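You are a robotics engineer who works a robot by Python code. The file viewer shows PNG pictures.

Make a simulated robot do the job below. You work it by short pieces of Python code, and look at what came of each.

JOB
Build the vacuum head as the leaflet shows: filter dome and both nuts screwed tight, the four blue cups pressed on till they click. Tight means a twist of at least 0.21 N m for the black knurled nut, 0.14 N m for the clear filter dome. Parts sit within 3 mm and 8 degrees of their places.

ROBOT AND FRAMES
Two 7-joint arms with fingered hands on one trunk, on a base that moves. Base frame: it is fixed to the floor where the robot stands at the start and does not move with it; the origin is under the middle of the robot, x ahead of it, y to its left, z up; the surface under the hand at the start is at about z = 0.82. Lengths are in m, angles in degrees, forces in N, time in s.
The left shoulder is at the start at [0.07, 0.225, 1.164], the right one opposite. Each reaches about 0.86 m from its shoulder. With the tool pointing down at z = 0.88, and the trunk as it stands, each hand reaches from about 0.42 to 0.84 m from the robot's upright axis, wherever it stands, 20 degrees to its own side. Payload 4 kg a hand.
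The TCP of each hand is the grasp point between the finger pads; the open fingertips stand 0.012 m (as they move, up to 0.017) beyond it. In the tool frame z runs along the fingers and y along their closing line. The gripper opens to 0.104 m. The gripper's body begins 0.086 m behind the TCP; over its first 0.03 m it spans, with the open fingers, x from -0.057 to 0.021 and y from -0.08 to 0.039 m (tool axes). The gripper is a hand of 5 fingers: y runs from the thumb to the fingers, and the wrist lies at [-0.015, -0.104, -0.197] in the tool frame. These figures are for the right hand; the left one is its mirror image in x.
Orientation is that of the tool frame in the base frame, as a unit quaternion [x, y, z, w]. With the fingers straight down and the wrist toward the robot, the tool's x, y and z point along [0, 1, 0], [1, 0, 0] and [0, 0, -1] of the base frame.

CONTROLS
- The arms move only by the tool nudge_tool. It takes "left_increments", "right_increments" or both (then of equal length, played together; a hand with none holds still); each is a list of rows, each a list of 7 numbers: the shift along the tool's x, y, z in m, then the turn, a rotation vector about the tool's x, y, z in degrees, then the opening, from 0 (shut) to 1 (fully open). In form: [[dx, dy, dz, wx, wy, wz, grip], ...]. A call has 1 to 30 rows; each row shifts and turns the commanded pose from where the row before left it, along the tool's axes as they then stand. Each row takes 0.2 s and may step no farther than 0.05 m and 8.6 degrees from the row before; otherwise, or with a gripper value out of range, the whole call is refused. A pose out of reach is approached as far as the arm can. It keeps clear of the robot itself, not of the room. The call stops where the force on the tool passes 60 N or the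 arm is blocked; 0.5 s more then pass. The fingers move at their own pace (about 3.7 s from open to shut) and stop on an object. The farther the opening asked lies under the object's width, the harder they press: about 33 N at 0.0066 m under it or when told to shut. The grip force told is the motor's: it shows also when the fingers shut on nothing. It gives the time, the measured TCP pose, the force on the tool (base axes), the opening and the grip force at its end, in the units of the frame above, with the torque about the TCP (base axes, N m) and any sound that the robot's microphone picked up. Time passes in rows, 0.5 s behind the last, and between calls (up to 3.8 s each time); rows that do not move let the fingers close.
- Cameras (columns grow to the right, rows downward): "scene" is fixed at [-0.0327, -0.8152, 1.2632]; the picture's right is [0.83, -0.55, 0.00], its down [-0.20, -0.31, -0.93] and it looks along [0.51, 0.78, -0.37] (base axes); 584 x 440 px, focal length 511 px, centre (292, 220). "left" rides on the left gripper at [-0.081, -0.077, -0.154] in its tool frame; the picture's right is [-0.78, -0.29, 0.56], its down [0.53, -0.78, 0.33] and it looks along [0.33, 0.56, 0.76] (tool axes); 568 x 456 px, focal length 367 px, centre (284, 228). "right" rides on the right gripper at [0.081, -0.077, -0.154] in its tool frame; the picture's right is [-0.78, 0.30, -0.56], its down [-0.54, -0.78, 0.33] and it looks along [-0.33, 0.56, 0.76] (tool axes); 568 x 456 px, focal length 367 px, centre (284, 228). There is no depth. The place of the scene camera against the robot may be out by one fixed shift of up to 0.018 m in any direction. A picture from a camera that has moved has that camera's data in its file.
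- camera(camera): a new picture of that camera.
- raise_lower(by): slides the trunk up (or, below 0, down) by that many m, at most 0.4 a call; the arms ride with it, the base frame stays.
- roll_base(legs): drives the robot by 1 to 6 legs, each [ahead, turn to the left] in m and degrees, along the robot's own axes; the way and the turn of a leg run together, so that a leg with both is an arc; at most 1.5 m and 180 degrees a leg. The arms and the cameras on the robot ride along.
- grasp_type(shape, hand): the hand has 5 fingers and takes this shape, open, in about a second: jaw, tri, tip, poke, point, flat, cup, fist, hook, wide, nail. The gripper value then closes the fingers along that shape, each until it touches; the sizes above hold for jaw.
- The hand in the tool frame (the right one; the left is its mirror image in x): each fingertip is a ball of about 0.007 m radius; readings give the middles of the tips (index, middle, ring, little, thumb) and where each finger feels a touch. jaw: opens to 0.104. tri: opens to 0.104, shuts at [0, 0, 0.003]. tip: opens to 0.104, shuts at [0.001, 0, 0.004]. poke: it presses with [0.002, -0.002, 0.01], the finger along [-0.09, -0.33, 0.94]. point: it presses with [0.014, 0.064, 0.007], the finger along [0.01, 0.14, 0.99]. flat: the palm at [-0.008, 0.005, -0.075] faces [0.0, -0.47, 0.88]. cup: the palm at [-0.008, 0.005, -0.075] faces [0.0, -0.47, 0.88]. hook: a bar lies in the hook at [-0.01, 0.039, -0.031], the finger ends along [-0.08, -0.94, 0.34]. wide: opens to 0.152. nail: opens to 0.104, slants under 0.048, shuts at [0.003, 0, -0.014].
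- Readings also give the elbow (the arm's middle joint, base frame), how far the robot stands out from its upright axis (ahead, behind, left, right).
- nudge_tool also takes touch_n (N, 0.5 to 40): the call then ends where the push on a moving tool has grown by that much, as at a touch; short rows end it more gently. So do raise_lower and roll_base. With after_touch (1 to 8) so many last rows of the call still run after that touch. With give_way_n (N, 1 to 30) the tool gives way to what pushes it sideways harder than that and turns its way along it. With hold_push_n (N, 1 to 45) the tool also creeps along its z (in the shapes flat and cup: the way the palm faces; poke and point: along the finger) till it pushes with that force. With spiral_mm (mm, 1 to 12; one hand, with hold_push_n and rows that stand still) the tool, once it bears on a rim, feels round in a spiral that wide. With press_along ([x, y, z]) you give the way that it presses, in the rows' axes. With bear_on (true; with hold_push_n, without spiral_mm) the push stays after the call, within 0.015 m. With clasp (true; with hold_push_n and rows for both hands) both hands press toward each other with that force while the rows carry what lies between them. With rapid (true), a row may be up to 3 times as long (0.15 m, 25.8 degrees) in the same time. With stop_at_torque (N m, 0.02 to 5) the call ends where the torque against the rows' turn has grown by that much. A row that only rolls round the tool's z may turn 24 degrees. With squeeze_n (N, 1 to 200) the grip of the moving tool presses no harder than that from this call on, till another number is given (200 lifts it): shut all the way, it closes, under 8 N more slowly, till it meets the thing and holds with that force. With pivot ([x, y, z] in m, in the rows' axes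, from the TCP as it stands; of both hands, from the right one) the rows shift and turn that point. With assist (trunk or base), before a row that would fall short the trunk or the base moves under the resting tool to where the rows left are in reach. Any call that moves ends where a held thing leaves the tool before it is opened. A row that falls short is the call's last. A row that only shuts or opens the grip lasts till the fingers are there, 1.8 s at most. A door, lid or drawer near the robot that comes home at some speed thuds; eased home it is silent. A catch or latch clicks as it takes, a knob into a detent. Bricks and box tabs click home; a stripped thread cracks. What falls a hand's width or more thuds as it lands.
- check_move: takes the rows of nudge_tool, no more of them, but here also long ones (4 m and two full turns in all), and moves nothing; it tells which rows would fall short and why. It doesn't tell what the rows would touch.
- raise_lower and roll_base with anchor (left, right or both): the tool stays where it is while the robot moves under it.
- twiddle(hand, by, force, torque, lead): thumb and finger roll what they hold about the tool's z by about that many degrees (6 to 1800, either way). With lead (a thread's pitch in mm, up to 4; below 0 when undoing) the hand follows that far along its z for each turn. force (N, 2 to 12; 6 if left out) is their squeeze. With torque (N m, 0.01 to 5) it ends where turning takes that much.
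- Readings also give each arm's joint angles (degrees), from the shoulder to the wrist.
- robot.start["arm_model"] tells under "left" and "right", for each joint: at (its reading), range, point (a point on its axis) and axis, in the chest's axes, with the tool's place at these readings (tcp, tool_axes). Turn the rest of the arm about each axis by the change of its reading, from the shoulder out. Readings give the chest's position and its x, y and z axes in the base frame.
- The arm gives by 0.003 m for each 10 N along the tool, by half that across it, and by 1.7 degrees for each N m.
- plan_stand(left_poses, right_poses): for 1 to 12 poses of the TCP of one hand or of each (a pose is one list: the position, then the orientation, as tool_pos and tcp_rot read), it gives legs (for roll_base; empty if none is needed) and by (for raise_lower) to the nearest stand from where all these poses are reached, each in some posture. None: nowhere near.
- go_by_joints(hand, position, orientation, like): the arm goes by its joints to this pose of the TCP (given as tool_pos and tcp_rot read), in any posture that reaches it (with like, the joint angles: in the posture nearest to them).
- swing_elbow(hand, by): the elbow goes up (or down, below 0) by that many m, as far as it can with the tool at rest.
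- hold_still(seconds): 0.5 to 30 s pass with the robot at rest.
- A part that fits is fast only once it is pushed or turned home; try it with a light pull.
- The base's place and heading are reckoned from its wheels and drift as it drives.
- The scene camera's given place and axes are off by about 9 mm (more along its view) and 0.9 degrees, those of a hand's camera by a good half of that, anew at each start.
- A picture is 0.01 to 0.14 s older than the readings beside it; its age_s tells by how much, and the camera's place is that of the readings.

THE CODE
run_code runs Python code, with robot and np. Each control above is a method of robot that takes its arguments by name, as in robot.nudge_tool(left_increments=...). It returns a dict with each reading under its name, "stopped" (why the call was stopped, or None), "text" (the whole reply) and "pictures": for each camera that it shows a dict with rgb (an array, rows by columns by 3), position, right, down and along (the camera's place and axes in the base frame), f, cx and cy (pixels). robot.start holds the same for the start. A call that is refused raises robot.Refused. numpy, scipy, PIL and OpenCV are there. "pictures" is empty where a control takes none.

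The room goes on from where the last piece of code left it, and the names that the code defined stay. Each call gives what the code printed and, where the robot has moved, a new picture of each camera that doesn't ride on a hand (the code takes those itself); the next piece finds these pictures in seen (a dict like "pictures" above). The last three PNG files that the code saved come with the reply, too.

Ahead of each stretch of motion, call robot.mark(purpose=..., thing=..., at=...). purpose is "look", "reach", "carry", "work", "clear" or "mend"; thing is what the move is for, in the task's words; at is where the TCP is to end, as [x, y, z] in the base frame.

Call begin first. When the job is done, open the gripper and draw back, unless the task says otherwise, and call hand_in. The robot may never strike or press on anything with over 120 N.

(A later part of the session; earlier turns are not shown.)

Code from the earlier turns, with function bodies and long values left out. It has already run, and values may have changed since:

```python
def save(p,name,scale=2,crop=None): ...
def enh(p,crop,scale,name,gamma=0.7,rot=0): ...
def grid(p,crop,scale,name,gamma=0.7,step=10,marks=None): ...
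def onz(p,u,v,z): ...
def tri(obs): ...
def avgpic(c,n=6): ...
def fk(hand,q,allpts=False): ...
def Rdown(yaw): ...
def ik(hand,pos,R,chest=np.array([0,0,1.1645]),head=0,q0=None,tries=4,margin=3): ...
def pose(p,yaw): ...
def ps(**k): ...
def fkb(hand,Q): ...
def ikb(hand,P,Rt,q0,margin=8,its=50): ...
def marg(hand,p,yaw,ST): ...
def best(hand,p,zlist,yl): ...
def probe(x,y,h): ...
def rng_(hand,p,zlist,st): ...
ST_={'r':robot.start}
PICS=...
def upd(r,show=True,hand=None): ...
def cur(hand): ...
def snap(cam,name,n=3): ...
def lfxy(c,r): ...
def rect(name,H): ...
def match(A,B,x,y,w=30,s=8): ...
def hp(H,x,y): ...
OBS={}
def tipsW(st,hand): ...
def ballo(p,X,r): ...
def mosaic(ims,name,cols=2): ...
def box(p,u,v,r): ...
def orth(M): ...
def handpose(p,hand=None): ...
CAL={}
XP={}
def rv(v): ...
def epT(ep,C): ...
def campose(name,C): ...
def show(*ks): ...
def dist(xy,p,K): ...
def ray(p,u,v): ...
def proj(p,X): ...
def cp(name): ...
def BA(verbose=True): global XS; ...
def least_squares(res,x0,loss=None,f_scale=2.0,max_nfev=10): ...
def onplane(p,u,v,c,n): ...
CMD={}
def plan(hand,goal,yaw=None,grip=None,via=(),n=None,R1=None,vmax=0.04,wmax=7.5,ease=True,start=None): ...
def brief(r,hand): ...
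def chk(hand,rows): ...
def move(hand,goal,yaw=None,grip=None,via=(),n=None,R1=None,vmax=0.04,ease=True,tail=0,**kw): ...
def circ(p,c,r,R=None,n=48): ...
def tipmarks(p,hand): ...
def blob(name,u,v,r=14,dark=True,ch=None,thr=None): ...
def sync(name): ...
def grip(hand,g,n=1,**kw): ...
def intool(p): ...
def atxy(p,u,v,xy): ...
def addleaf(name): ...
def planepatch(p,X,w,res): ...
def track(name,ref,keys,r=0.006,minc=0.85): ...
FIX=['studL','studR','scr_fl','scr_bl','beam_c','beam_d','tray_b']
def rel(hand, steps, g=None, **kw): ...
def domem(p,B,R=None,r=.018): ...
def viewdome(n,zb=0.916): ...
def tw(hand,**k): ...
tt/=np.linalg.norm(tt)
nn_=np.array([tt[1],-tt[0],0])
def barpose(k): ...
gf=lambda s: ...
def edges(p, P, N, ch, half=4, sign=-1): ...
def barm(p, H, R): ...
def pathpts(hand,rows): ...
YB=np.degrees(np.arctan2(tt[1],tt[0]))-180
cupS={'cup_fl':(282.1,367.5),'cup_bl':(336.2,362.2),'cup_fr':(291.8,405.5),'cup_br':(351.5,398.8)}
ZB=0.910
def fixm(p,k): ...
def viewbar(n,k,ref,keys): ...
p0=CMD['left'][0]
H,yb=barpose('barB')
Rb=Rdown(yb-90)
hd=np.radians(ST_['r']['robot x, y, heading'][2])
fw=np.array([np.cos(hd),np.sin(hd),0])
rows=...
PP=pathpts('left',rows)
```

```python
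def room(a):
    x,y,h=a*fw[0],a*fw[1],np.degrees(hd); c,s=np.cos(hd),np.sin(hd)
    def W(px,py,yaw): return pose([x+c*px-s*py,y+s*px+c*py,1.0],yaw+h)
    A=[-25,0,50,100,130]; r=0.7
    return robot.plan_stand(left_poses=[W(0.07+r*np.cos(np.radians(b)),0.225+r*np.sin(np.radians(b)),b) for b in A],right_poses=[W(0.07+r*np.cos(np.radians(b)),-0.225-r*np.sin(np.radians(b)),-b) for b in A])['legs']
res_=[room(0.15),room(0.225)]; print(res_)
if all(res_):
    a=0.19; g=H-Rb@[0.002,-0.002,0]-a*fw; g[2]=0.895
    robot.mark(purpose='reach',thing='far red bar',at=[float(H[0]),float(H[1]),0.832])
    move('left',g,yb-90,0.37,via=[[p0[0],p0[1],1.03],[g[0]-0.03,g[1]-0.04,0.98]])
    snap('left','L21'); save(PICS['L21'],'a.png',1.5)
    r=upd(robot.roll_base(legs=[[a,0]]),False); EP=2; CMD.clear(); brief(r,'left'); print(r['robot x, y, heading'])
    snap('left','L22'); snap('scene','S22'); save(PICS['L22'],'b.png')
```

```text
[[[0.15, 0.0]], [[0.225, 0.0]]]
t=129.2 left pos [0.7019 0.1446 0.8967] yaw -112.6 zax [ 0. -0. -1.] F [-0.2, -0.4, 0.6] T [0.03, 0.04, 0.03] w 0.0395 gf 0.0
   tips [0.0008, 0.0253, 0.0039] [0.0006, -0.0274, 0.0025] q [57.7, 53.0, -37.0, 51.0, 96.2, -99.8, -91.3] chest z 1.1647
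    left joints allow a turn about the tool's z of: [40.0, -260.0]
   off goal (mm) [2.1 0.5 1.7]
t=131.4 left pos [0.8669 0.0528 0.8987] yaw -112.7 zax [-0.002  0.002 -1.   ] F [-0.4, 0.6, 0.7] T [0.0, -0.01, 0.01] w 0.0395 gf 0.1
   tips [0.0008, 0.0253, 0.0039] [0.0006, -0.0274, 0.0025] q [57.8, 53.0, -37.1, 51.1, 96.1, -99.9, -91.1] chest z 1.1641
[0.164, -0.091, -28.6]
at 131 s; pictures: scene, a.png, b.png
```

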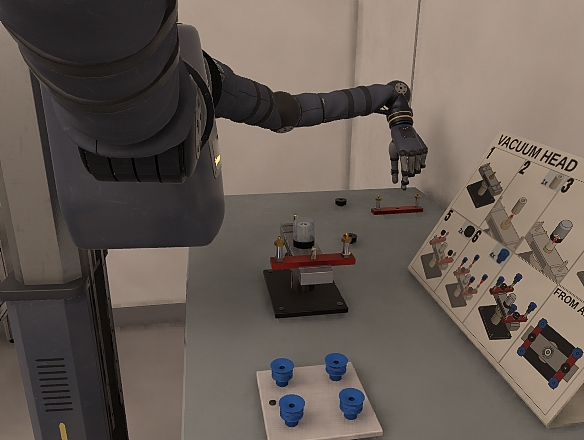

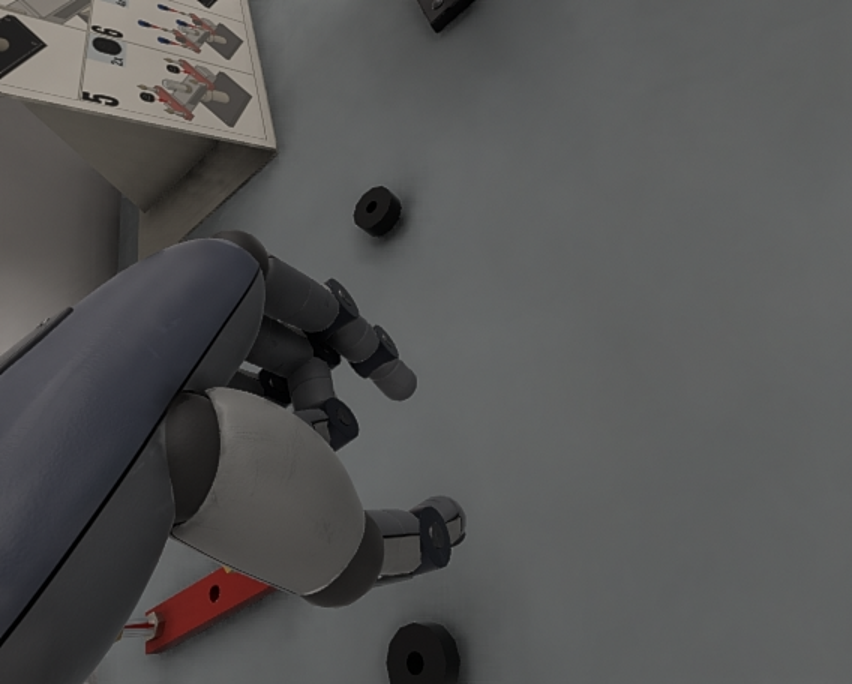

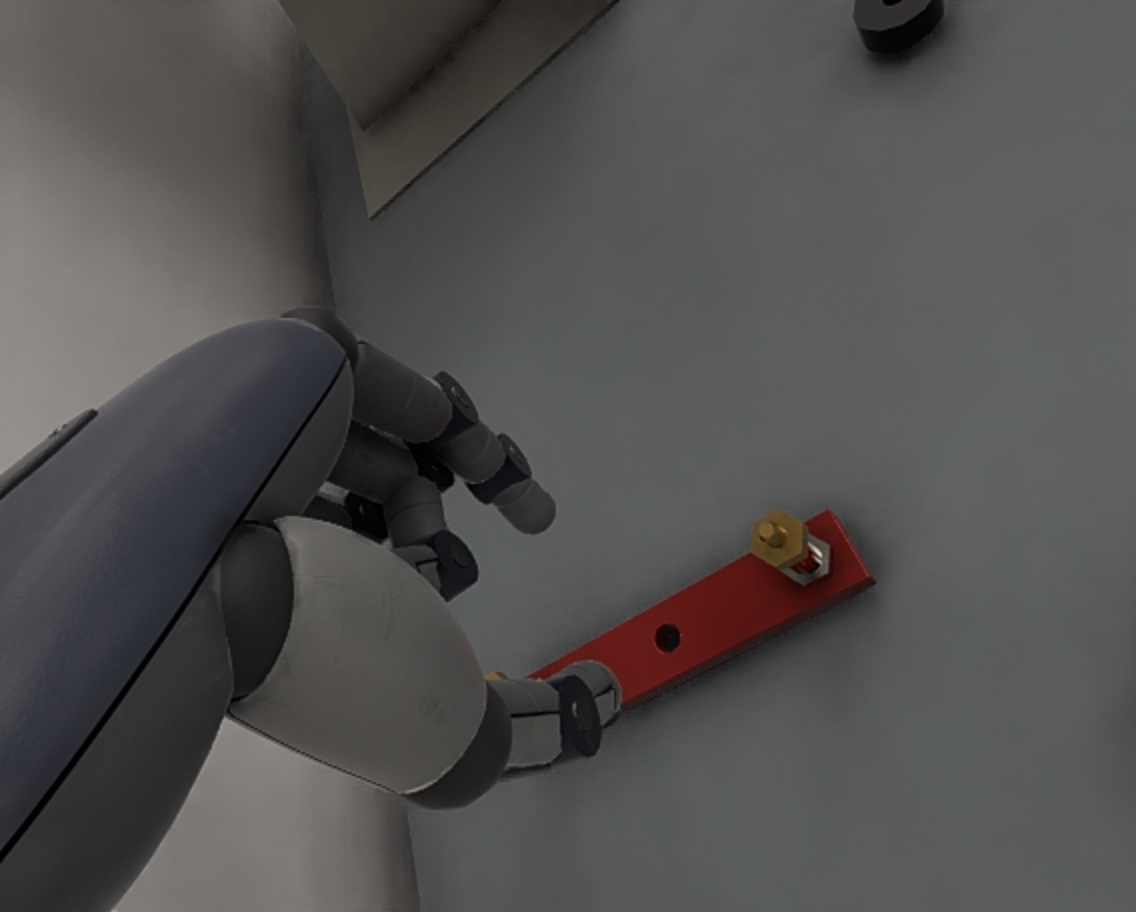

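```python
addleaf('L21')
OBS['nutA_top']['L21']=blob('L21',248,138,6); OBS['nutB_top']['L21']=blob('L21',276.7,442,11); OBS['barB_hole']['L21']=blob('L21',142.7,395.7,7,ch=[1,0,0])
OBS['barB_hole']['L22']=blob('L22',333.7,319,10,ch=[1,0,0])
BA(1); show('barB_hole','nutB_top','nutA_top')
p=cp('L22'); H=XP['barB_hole'].copy()
def baryaw(p,H,yb,x0=-0.03,x1=0.03):
    Rb=Rdown(yb-90); P=H+np.c_[np.linspace(x0,x1,30),np.full(30,.012),np.zeros(30)]@Rb.T
    uv,sg=edges(p,P,Rb[:,1][None],[0,1,0],sign=1)
    E=np.array([Rb.T@(onz(p,*x,H[2])-H) for x in uv]); k=np.polyfit(E[:,0],E[:,1],1); print('edge slope deg',np.degrees(k[0]),'offset',k[1]); return yb-np.degrees(k[0])
yb2=baryaw(p,H,yb); Rb=Rdown(yb2-90); print(yb2-90,np.degrees(np.arctan2(p['R'][1,1],p['R'][0,1])),p['t'],p['R'].T@(H-p['t']))
grid(p,(240,220,450,370),5,'a.png',marks=barm(p,H,Rb));
```

```text
L21 leaflet matches 17
blob L21 [247.74 138.06] axes [5.41 9.07] label 1
blob L21 [276.76 442.21] axes [11.29 15.71] label 1
blob L21 [143.03 395.6 ] axes [ 6.27 11.2 ] label 1
blob L22 [333.94 319.04] axes [12.4  13.93] label 1
L1 rms 0.13 [('plate_fr', [0.1, 1.0])]
cost 72.46896951319218
scene [  0.9  16.3 -11.    5.9 -17.4  -9.6] +- [0.7 0.6 0.6 0.7 0.9 0.7]
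left [ -4.3  -1.5   2.3  -1.   -2.  -10.1] +- [0.3 0.3 0.4 0.7 0.8 0.8]
right [-1.3  6.3  0.4  5.  -9.3  0.1] +- [0.6 0.6 0.5 1.5 1.3 1.5]
('K', 'scene') [ 0. -0.  0.  0.] +- [0. 0. 0. 0.]
('K', 'left') [-0.  0. -0.  0.] +- [0. 0. 0. 0.]
('K', 'right') [ 0.  0.  0. -0.] +- [0. 0. 0. 0.]
('ep', 0) [-0.4  0.8 -4.2] +- [0.5 0.9 1.3]
('ep', 2) [0.4 0.3 1.3] +- [0.8 4.5 5.2]
barB_hole [0.8699 0.0554 0.8298] [0.5 0.5 0.5]
nutB_top [0.7816 0.1711 0.836 ] [0.5 0.5 0.5]
nutA_top [ 0.6418 -0.0313  0.836 ] [0.3 0.3 0.4]
edge slope deg 0.09305859340618157 offset 0.011824019192752031
-112.56948798278796 -112.6294902350827 [0.8678 0.0543 0.899 ] [ 0.0016 -0.0016  0.0692]
at 131 s; pictures: a.png
```

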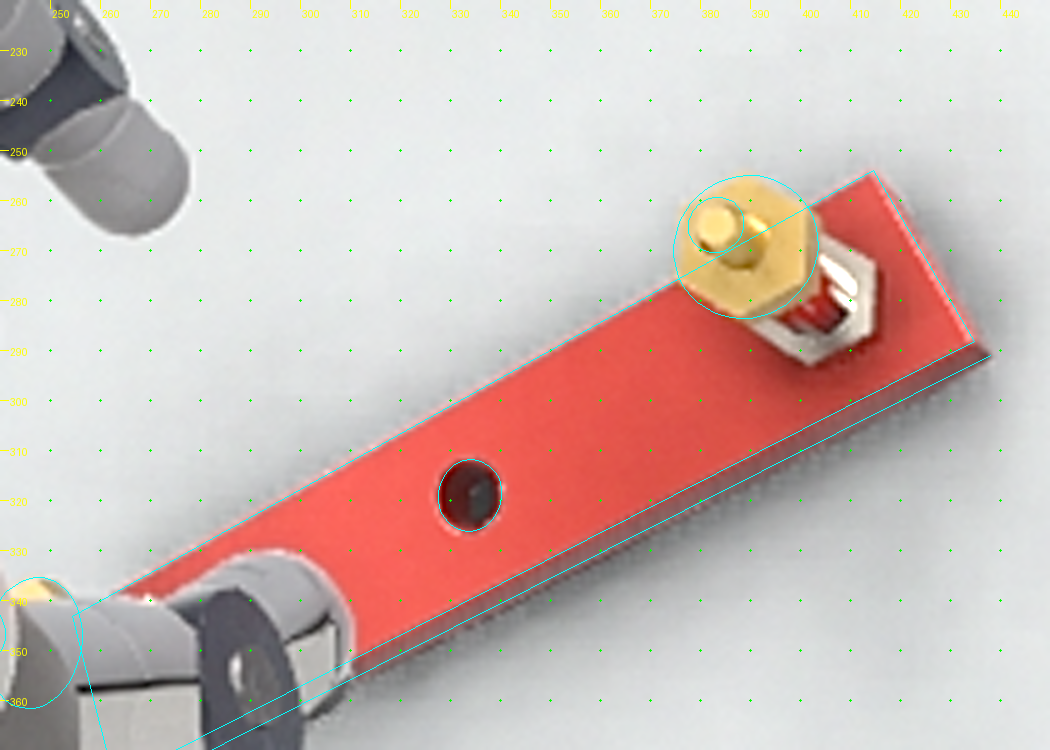

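```python
sync('L22'); p0=CMD['left'][0]; g=H-Rb@[0.002,-0.002,0]; d=g-p0; print(d)
rel('left',[[d[0]/3,d[1]/3,-0.005]]*3+[[0,0,-0.005]]*9+[[0,0,-0.0012]]*10,touch_n=3)
snap('left','L23'); track('L23','L22',['barB_hole'],r=0.007,minc=0.7); BA(0)
p=cp('L23'); o=p['R'].T@(XP['barB_hole']-p['t']); print(p['t'],'hole in tool',o)
grid(p,(200,180,420,360),4,'a.png',marks=barm(p,H,Rb));
```

```text
cmd - est (mm) None rot None
[-0.0005  0.     -0.0692]
t=135.9 left pos [0.8677 0.0528 0.833 ] yaw -112.7 zax [-0.002  0.    -1.   ] F [-0.3, 0.4, 0.4] T [0.01, 0.02, -0.03] w 0.04 gf 0.0
   tips [0.0008, 0.0253, 0.0039] [0.0006, -0.0274, 0.0025] q [53.0, 50.0, -37.0, 45.7, 94.5, -94.9, -97.6] chest z 1.1631
    left_touch: [[-0.0034, 0.0271, 0.0116], -, -, -, -]
    left joints allow a turn about the tool's z of: [30.0, -270.0]
    stopped in row 20 (left hand): the force on the tool changed by as much as was asked; the commanded pose now lies on the row's line, as far along as the tool got
   STOPPED: stopped in row 20 (left hand): the force on the tool changed by as much as was asked; the commanded pose now lies on the row's line, as far along as the tool got
tracked [('barB_hole', 0.95, [0.4, 0.6])]
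[0.8676 0.0538 0.8325] hole in tool [ 0.0015 -0.0023  0.0027]
at 136 s; pictures: scene, a.png
```

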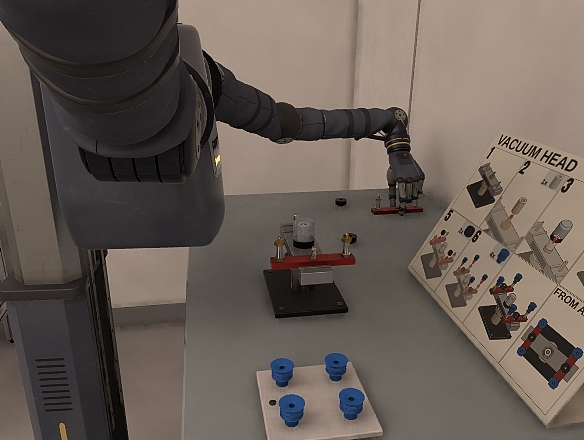

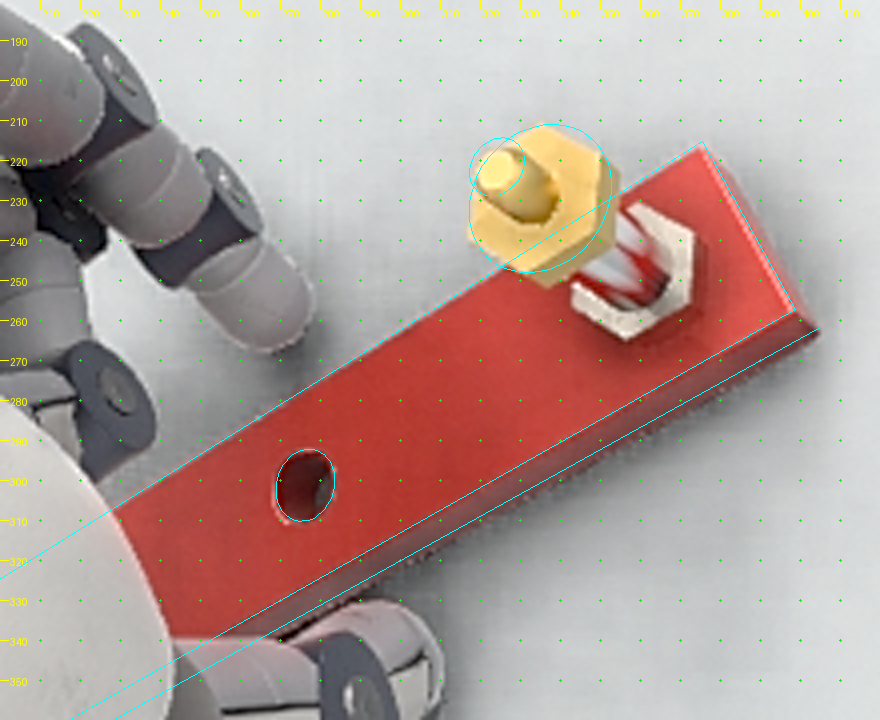

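```python
r=grip('left',0,1,squeeze_n=14)
if 0.016<r['left_width']<0.024:
    sL=XP['studL']; robot.mark(purpose='carry',thing='far red bar',at=[float(sL[0]),float(sL[1]),0.924])
    rel('left',[[0,0,0.003],[0,0,0.007],[0,0,0.012],[0,0,0.012],[0,0,0.008]])
snap('left','L24');snap('scene','S24')
q=intool(cp('L24')); offB=np.array([0.0015,-0.0025,0.0027])
a=grid(q,(200,180,420,360),4,None,marks=barm(q,offB,np.eye(3))); b=grid(PICS['S24'],(360,150,440,220),10,None); mosaic([a,b],'a.png')
```

```text
t=137.6 left pos [0.8674 0.0536 0.8309] yaw -112.6 zax [ 0.001  0.004 -1.   ] F [0.6, -0.9, 0.8] T [-0.02, 0.06, 0.03] w 0.0202 gf 13.8
   tips [-0.0019, 0.0127, 0.0038] [-0.0005, -0.0201, 0.0019] q [52.8, 50.1, -36.9, 45.9, 94.6, -94.9, -97.5] chest z 1.1631
    left_mean force: [-0.09, -0.55, 1.51]
    left_touch: [[-0.0025, 0.0091, 0.0054], -, -, -, [-0.0007, -0.0149, 0.0018]]
    right_mean force: [-0.02, -0.1, -0.12]
    left joints allow a turn about the tool's z of: [30.0, -270.0]
t=139.1 left pos [0.8682 0.0529 0.8727] yaw -112.7 zax [-0.002  0.002 -1.   ] F [0.2, -0.5, -1.7] T [0.04, 0.0, 0.01] w 0.0198 gf 14.2
   tips [-0.0019, 0.0127, 0.0038] [-0.0005, -0.0201, 0.0019] q [55.4, 51.8, -35.9, 49.6, 94.8, -98.3, -93.2] chest z 1.1631
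    left_touch: [[-0.001, 0.0091, 0.0041], -, -, -, [-0.0009, -0.0147, 0.0016]]
    left joints allow a turn about the tool's z of: [40.0, -260.0]
at 139 s; pictures: scene, a.png
```

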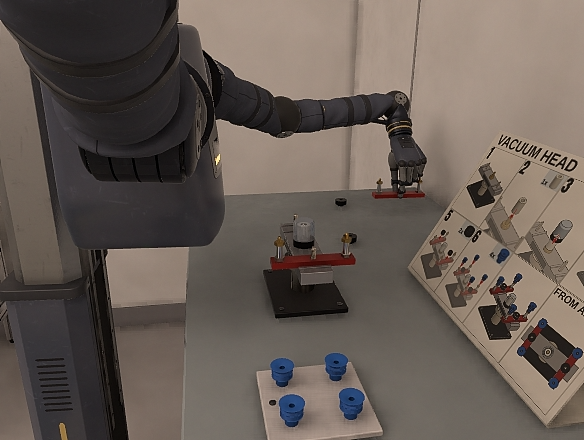

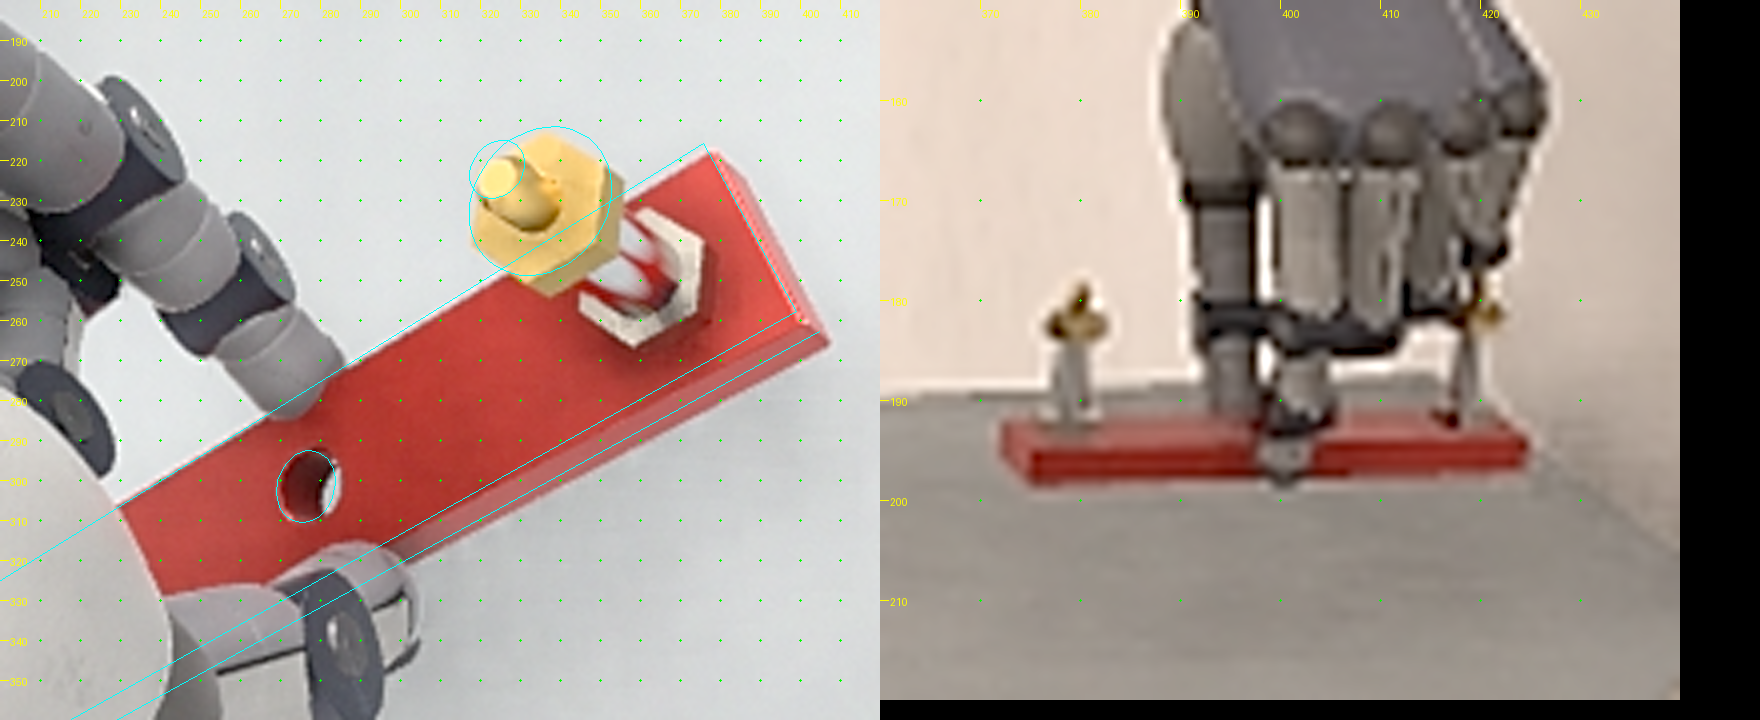

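```python
offB=onz(q,277.5,300.8,0.0025); print(offB)
def inhand_yaw(q,offB):
    P=offB+np.c_[np.linspace(-0.042,-0.010,30),np.full(30,.012),np.zeros(30)]
    uv,sg=edges(q,P,np.array([[0,1.,0]]),[0,1,0],sign=1); E=np.array([onz(q,*x,offB[2])-offB for x in uv]); k=np.polyfit(E[:,0],E[:,1],1); print('slope',np.degrees(k[0]),k[1]); return np.degrees(k[0])
dy=inhand_yaw(q,offB)
r=upd(robot.roll_base(legs=[[-0.19,0]]),False); EP=3; CMD.clear(); brief(r,'left'); print(r['robot x, y, heading'])
snap('left','L25'); addleaf('L25'); track('L25','L21',['nutA_top','nutB_top'],r=0.008); BA(0); print(CAL[('ep',3)])
sync('L25'); p0=CMD['left'][0]
q=intool(cp('L25')); dy=inhand_yaw(q,offB); Rin=rv(np.radians([0,0,dy]))
YH=YB+dy
g=XP['studL']+[0,0,0.008+0.007]-Rdown(YH)@offB
kw=dict(via=[[p0[0]-0.03,p0[1]-0.03,0.95],[g[0]+0.005,g[1]+0.008,1.0]],vmax=0.035)
rows,_=plan('left',g,YH,0,**kw); t=chk('left',rows+[[0,0,0.032,0,0,0,0]]); print(t.split('\n')[0]); PP=pathpts('left',rows)
print(np.c_[(PP-XP['spigot'])@nn_,(PP-XP['spigot'])@tt,PP[:,2]][-7:])
grid(q,(200,180,420,360),4,'a.png',marks=barm(q,offB,Rin));
```

```text
[ 0.0006 -0.0025  0.0025]
slope -1.6738041192774296 0.010676741031578237
t=141.2 left pos [0.7041 0.1405 0.8727] yaw -113.0 zax [-0.001  0.006 -1.   ] F [-0.3, -0.6, -0.9] T [-0.01, 0.03, 0.0] w 0.0197 gf 13.8
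   tips [-0.0018, 0.0142, 0.0037] [-0.0012, -0.02, 0.0025] q [55.4, 51.8, -35.9, 49.5, 94.8, -98.3, -93.3] chest z 1.164
    left_touch: [[-0.0023, 0.0086, 0.0046], -, -, -, [-0.0009, -0.0152, 0.0016]]
[0.0004, 0.0014, -28.8]
L25 leaflet matches 10
tracked [('nutA_top', 0.99, [0.7, -1.4])]
[-0.0008 -0.0015  0.0057]
cmd - est (mm) None rot None
slope 2.1670442648724446 0.012513524606591445
every row is in reach
[[ 0.0532  0.2064  0.9764]
 [ 0.0405  0.1763  0.9816]
 [ 0.0278  0.146   0.9857]
 [ 0.0152  0.1155  0.988 ]
 [ 0.0031  0.0854  0.9834]
 [-0.0002  0.0748  0.9653]
 [-0.0006  0.0726  0.9545]]
at 141 s; pictures: scene, a.png
```

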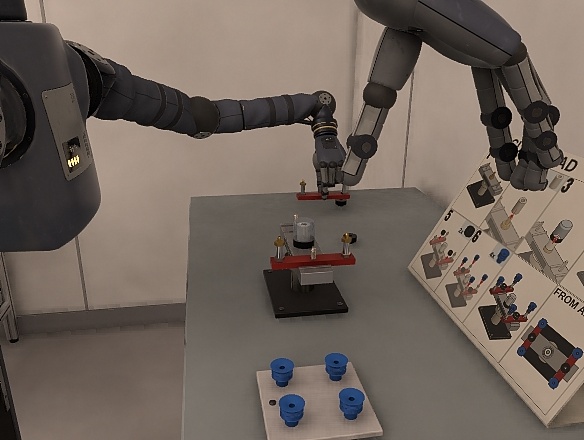

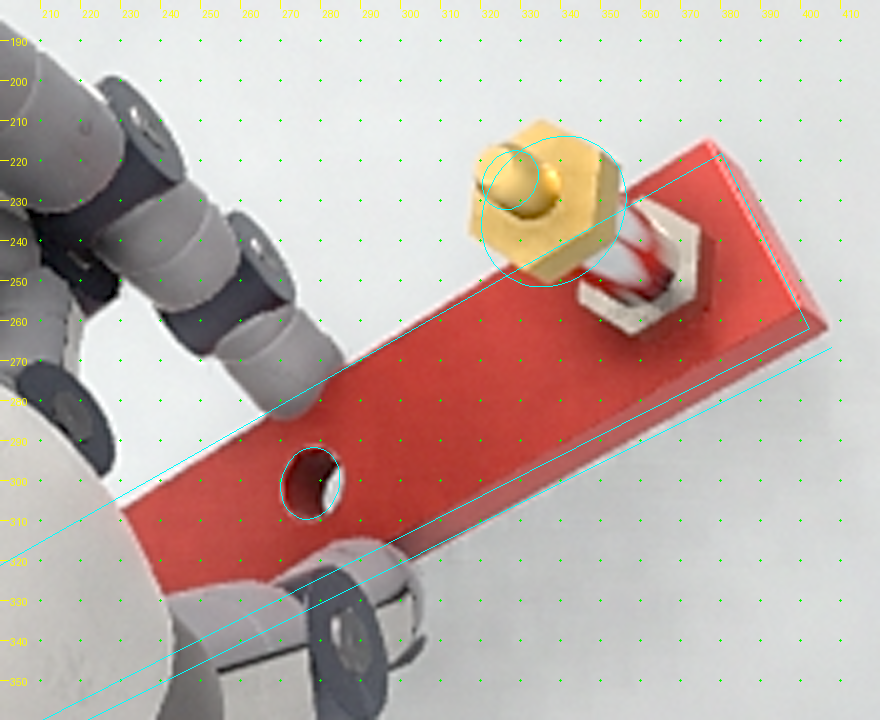

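```python
print(onz(q,377.3,214.8,offB[2])-offB)
g=XP['studL']+[0,0,0.008+0.007]-Rdown(YB)@offB
move('left',g,YB,0,via=[[p0[0]-0.03,p0[1]-0.03,0.95],[g[0]+0.005,g[1]+0.008,1.0]],vmax=0.035)
snap('left','L26');snap('scene','S26'); addleaf('L26'); track('L26','L13',FIX+list(cupS)); BA(0)
p=cp('L26'); save(p,'a.png',1.5); Hh=p['t']+p['R']@offB; R=p['R']; print('est',p['t'],'to stud',XP['studL']-Hh,'yaw',np.degrees(np.arctan2(R[1,1],R[0,1])),YB)
a=grid(p,(230,200,420,360),6,None,marks=barm(p,Hh,R)+fixm(p,'studL')); p=cp('S26'); b=grid(p,(250,170,345,260),8,None,marks=barm(p,Hh,R)); a.save('b.png'); b.save('c.png')
```

```text
[-0.065  0.012  0.   ]
t=144.4 left pos [ 0.4588 -0.0922  0.9547] yaw -114.4 zax [-0.002  0.    -1.   ] F [-0.1, 0.4, -0.7] T [0.03, 0.01, -0.01] w 0.0192 gf 13.5
   tips [-0.0004, 0.0139, 0.0044] [-0.001, -0.0182, 0.0012] q [49.4, 45.6, -39.8, 113.9, 90.4, -84.9, -30.2] chest z 1.1634
    left_touch: [[-0.002, 0.0094, 0.0045], -, -, -, [-0.0008, -0.0143, 0.0016]]
    left joints allow a turn about the tool's z of: [160.0, -170.0]
   off goal (mm) [ 0.2 -1.7  0.2]
L26 leaflet matches 3
tracked [('scr_fl', 0.96, [0.8, 1.6]), ('tray_b', 0.94, [0.2, 1.6]), ('cup_fl', 0.98, [0.6, 2.0]), ('cup_bl', 0.98, [0.3, 1.9]), ('cup_br', 0.98, [0.4, 2.2])]
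est [ 0.4583 -0.0911  0.9549] to stud [ 0.0004  0.0006 -0.0154] yaw -114.00635603671039 -114.06341000603321
at 144 s; pictures: scene, a.png, b.png, c.png
```

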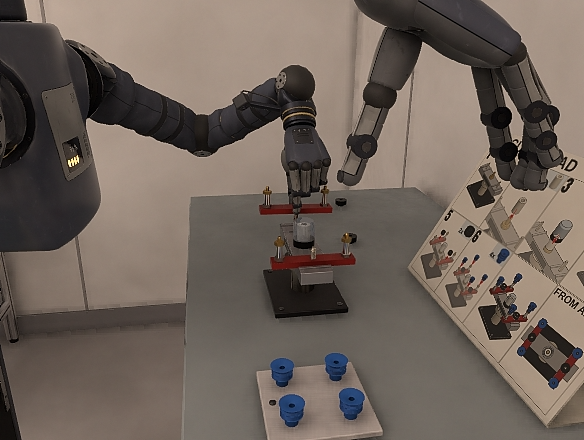

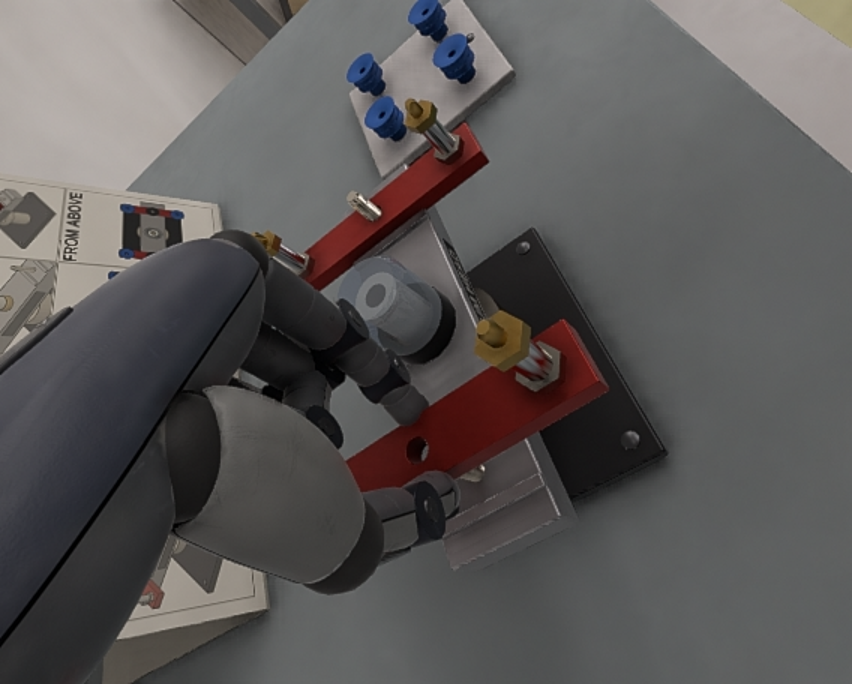

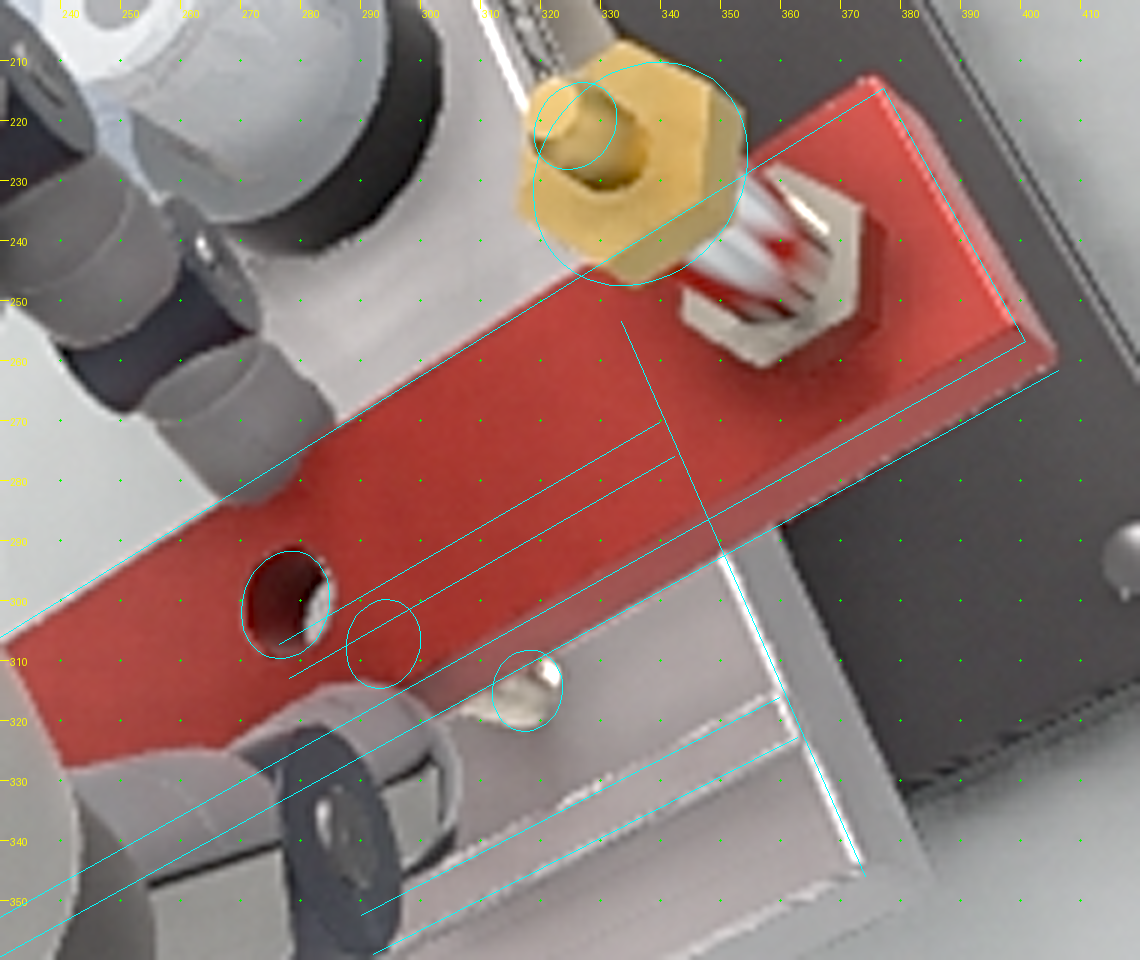

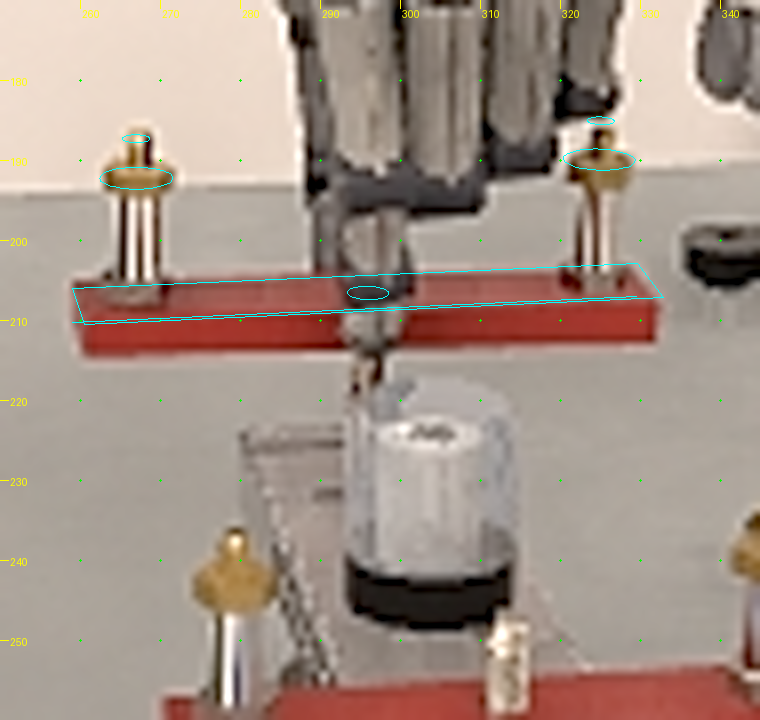

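```python
OBS['scr_bl']['L26']=blob('L26',420,292.7,10,dark=False,thr=45)
sync('L26')
rel('left',[[0.0005,0.0006,-0.0025]]+[[0,0,-0.0015]]*5+[[0,0,-0.004]]*4+[[0,0,-0.0012]]*9,touch_n=3.5)
viewbar(27,'studL','L26',FIX+list(cupS))
```

```text
blob L26 [421.93 291.11] axes [ 6.99 10.87] label 1
cmd - est (mm) [ 0.3  0.6 -0.3] rot [ 0.04 -0.13 -0.06]
t=148.2 left pos [ 0.4589 -0.0908  0.9256] yaw -114.4 zax [-0.002 -0.002 -1.   ] F [-0.1, 0.4, 0.1] T [0.02, 0.04, -0.01] w 0.018 gf 14.1
   tips [-0.0023, 0.0153, 0.0039] [-0.0003, -0.0191, 0.0022] q [45.7, 46.2, -40.6, 113.5, 88.2, -82.0, -33.1] chest z 1.1634
    left_touch: [[-0.003, 0.0108, 0.0047], -, -, -, [-0.0009, -0.0137, 0.003]]
    left joints allow a turn about the tool's z of: [160.0, -170.0]
    stopped in row 16 (left hand): the force on the tool changed by as much as was asked; the commanded pose now lies on the row's line, as far along as the tool got
   STOPPED: stopped in row 16 (left hand): the force on the tool changed by as much as was asked; the commanded pose now lies on the row's line, as far along as the tool got
L27 leaflet matches 4
tracked [('scr_fl', 0.98, [-0.8, -1.1]), ('scr_bl', 0.98, [-0.8, -0.6]), ('cup_fl', 0.99, [-1.0, -1.8]), ('cup_bl', 0.99, [-0.8, -1.6]), ('cup_br', 0.99, [-0.9, -1.8])]
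est [ 0.4594 -0.0899  0.926 ] seat in tool [ 0.0001 -0.0018  0.008 ]
at 148 s; pictures: scene, b.png
```

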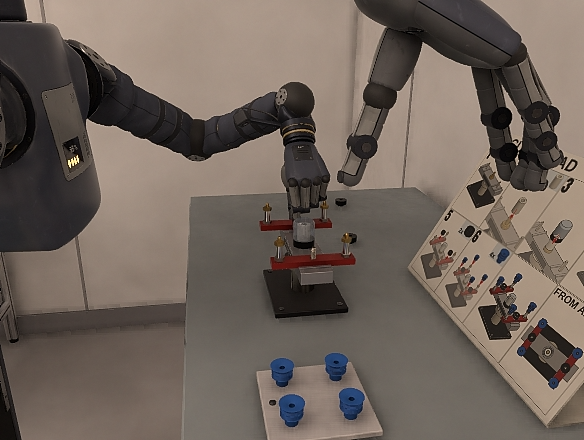

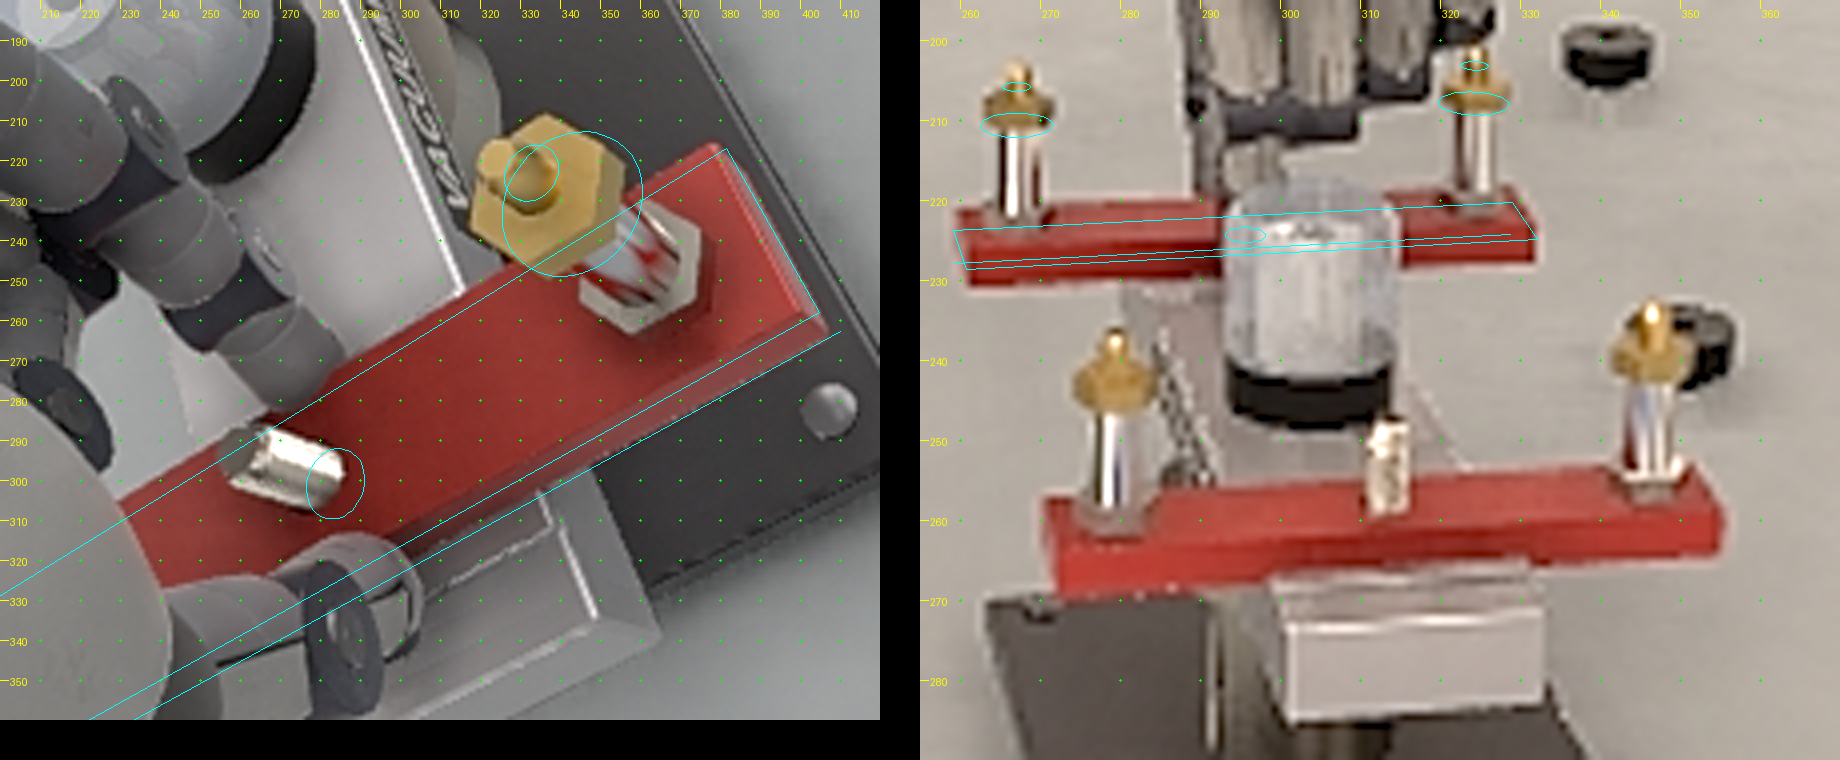

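```python
for k in ['L26','L27']: OBS['scr_bl'].pop(k,None)
robot.mark(purpose='clear',thing='far red bar',at=[0.459,-0.09,0.98])
grip('left',0.38)
viewbar(28,'studL','L26',FIX+list(cupS))
```

```text
t=149.7 left pos [ 0.4586 -0.0903  0.9252] yaw -114.4 zax [-0.002  0.    -1.   ] F [-0.4, -0.2, 0.2] T [0.01, 0.0, -0.04] w 0.0412 gf 0.0
   tips [-0.0003, 0.0268, 0.0042] [-0.0002, -0.0283, 0.0028] q [45.6, 46.3, -40.6, 113.6, 88.2, -82.0, -33.0] chest z 1.1634
    left_mean force: [0.08, -0.21, 0.34]
    right_mean force: [0.01, 0.15, 0.05]
    left joints allow a turn about the tool's z of: [160.0, -170.0]
L28 leaflet matches 4
tracked [('scr_fl', 0.98, [0.1, -0.5]), ('cup_fl', 0.99, [0.2, -0.3]), ('cup_bl', 0.99, [0.2, -0.0]), ('cup_br', 0.99, [0.1, -0.0])]
est [ 0.4581 -0.0895  0.9252] seat in tool [ 0.0015 -0.0019  0.0072]
at 150 s; pictures: scene, b.png
```

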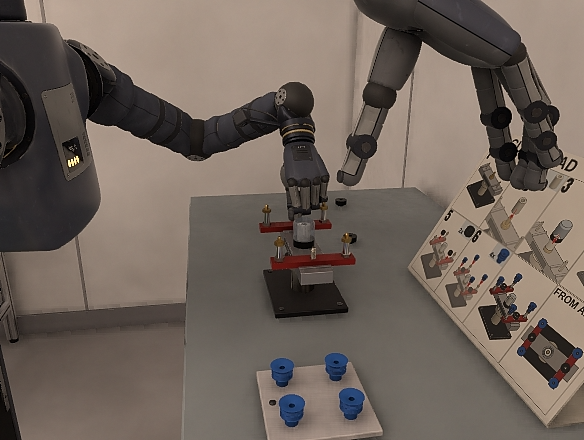

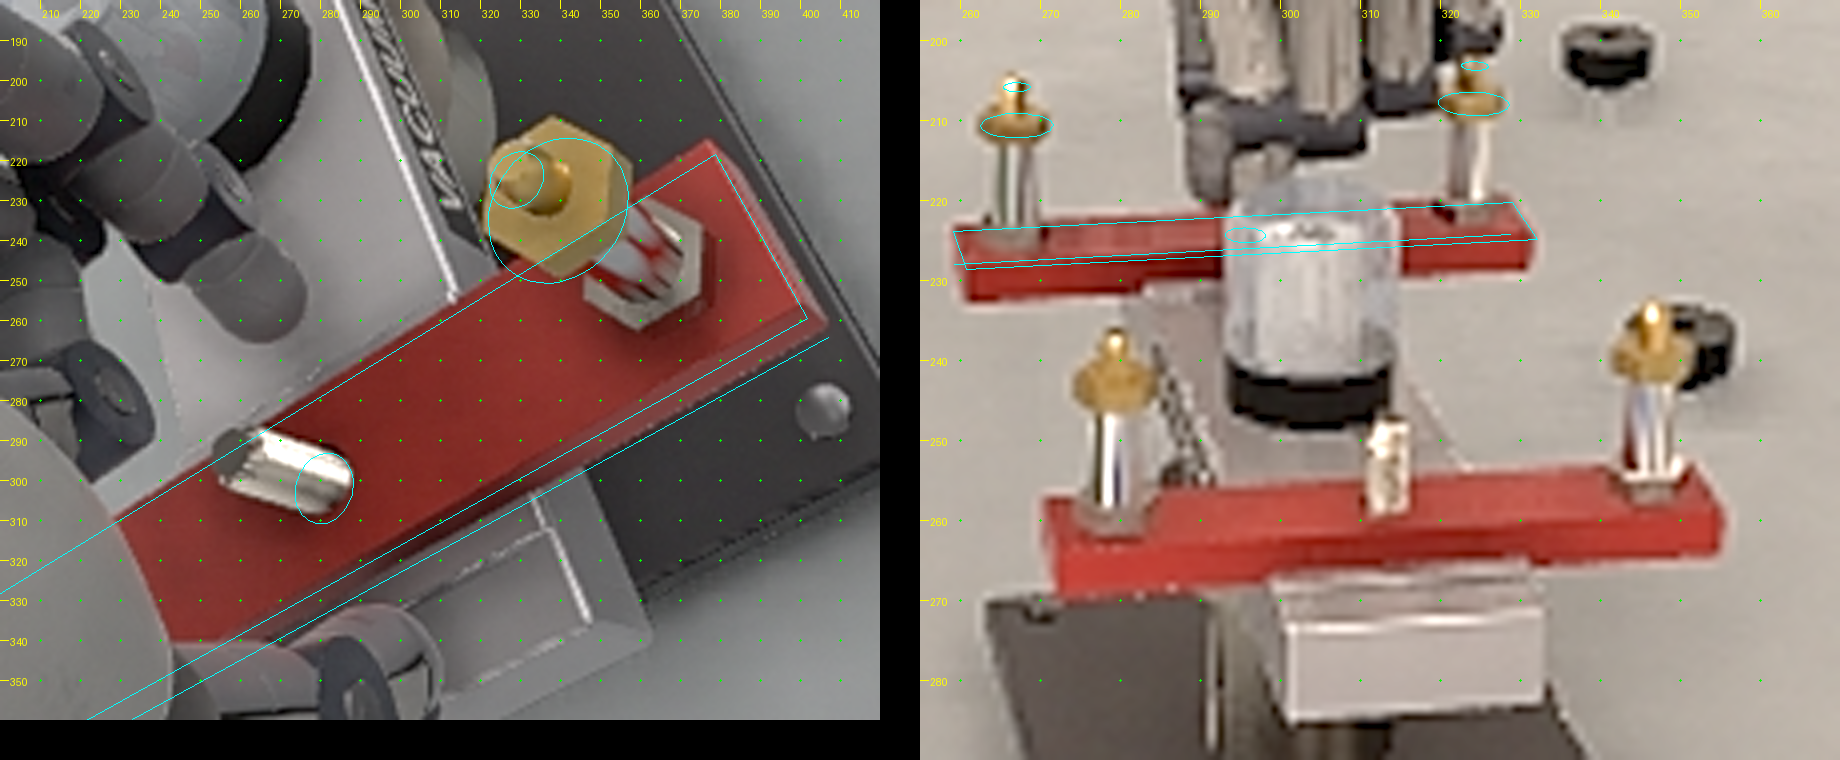

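```python
ZB=0.9107
sync('L28'); p0=CMD['left'][0]; N=XP['nutA_top'].copy()
pin=np.array([-0.0005,-0.002,0])
g=N-Rdown(-90)@pin; g[2]=0.862
robot.mark(purpose='reach',thing='near black knurled nut',at=[float(g[0]),float(g[1]),0.834])
kw=dict(via=[[p0[0],p0[1],1.03],[g[0]-0.01,g[1]-0.003,0.98]])
rows,_=plan('left',g,-90,0.42,**kw); t=chk('left',rows+[[0,0,0.03,0,0,0,0.42]]); print(t.split('\n')[0]); PP=pathpts('left',rows)
print(np.c_[(PP-XP['studL'])@nn_,(PP-XP['studL'])@tt,PP[:,2]][:7])
if t.startswith('every'):
    move('left',g,-90,0.42,**kw); snap('left','L29'); addleaf('L29'); p=cp('L29')
    OBS['nutA_top']['L29']=blob('L29',*proj(p,N),12); BA(0); p=cp('L29'); N=XP['nutA_top'].copy(); print(p['t'],p['R'].T@(N-p['t']))
    def nutm(p,N,R=None):
        z=np.array([0,0,-1.]) if R is None else R[:,2]
        return [circ(p,N,.0142,R),circ(p,N,.0044,R),circ(p,N+z*.011,.0142,R)]
    grid(p,(240,240,360,360),7,'a.png',marks=nutm(p,N),gamma=0.6)
```

```text
cmd - est (mm) None rot None
every row is in reach
[[-0.0015 -0.0018  0.9385]
 [-0.0013 -0.0016  0.9651]
 [ 0.0063  0.005   1.0029]
 [ 0.0344  0.0294  1.013 ]
 [ 0.064   0.0551  1.0062]
 [ 0.0925  0.0799  0.9934]
 [ 0.1183  0.1024  0.9731]]
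t=152.4 left pos [ 0.6447 -0.0354  0.865 ] yaw -90.5 zax [ 0.002 -0.004 -1.   ] F [0.1, -0.2, -1.4] T [0.01, 0.0, -0.01] w 0.0443 gf 0.1
   tips [-0.0001, 0.0286, 0.004] [0.0005, -0.0295, 0.0035] q [44.9, 46.7, -36.1, 82.4, 83.7, -74.2, -44.5] chest z 1.1634
    left joints allow a turn about the tool's z of: [130.0, -200.0]
   off goal (mm) [ 2.4 -2.1  3. ]
L29 leaflet matches 7
blob L29 [305.77 305.98] axes [13.   14.42] label 1
[ 0.6432 -0.0328  0.8642] [-0.0014 -0.0015  0.0281]
at 152 s; pictures: scene, a.png
```

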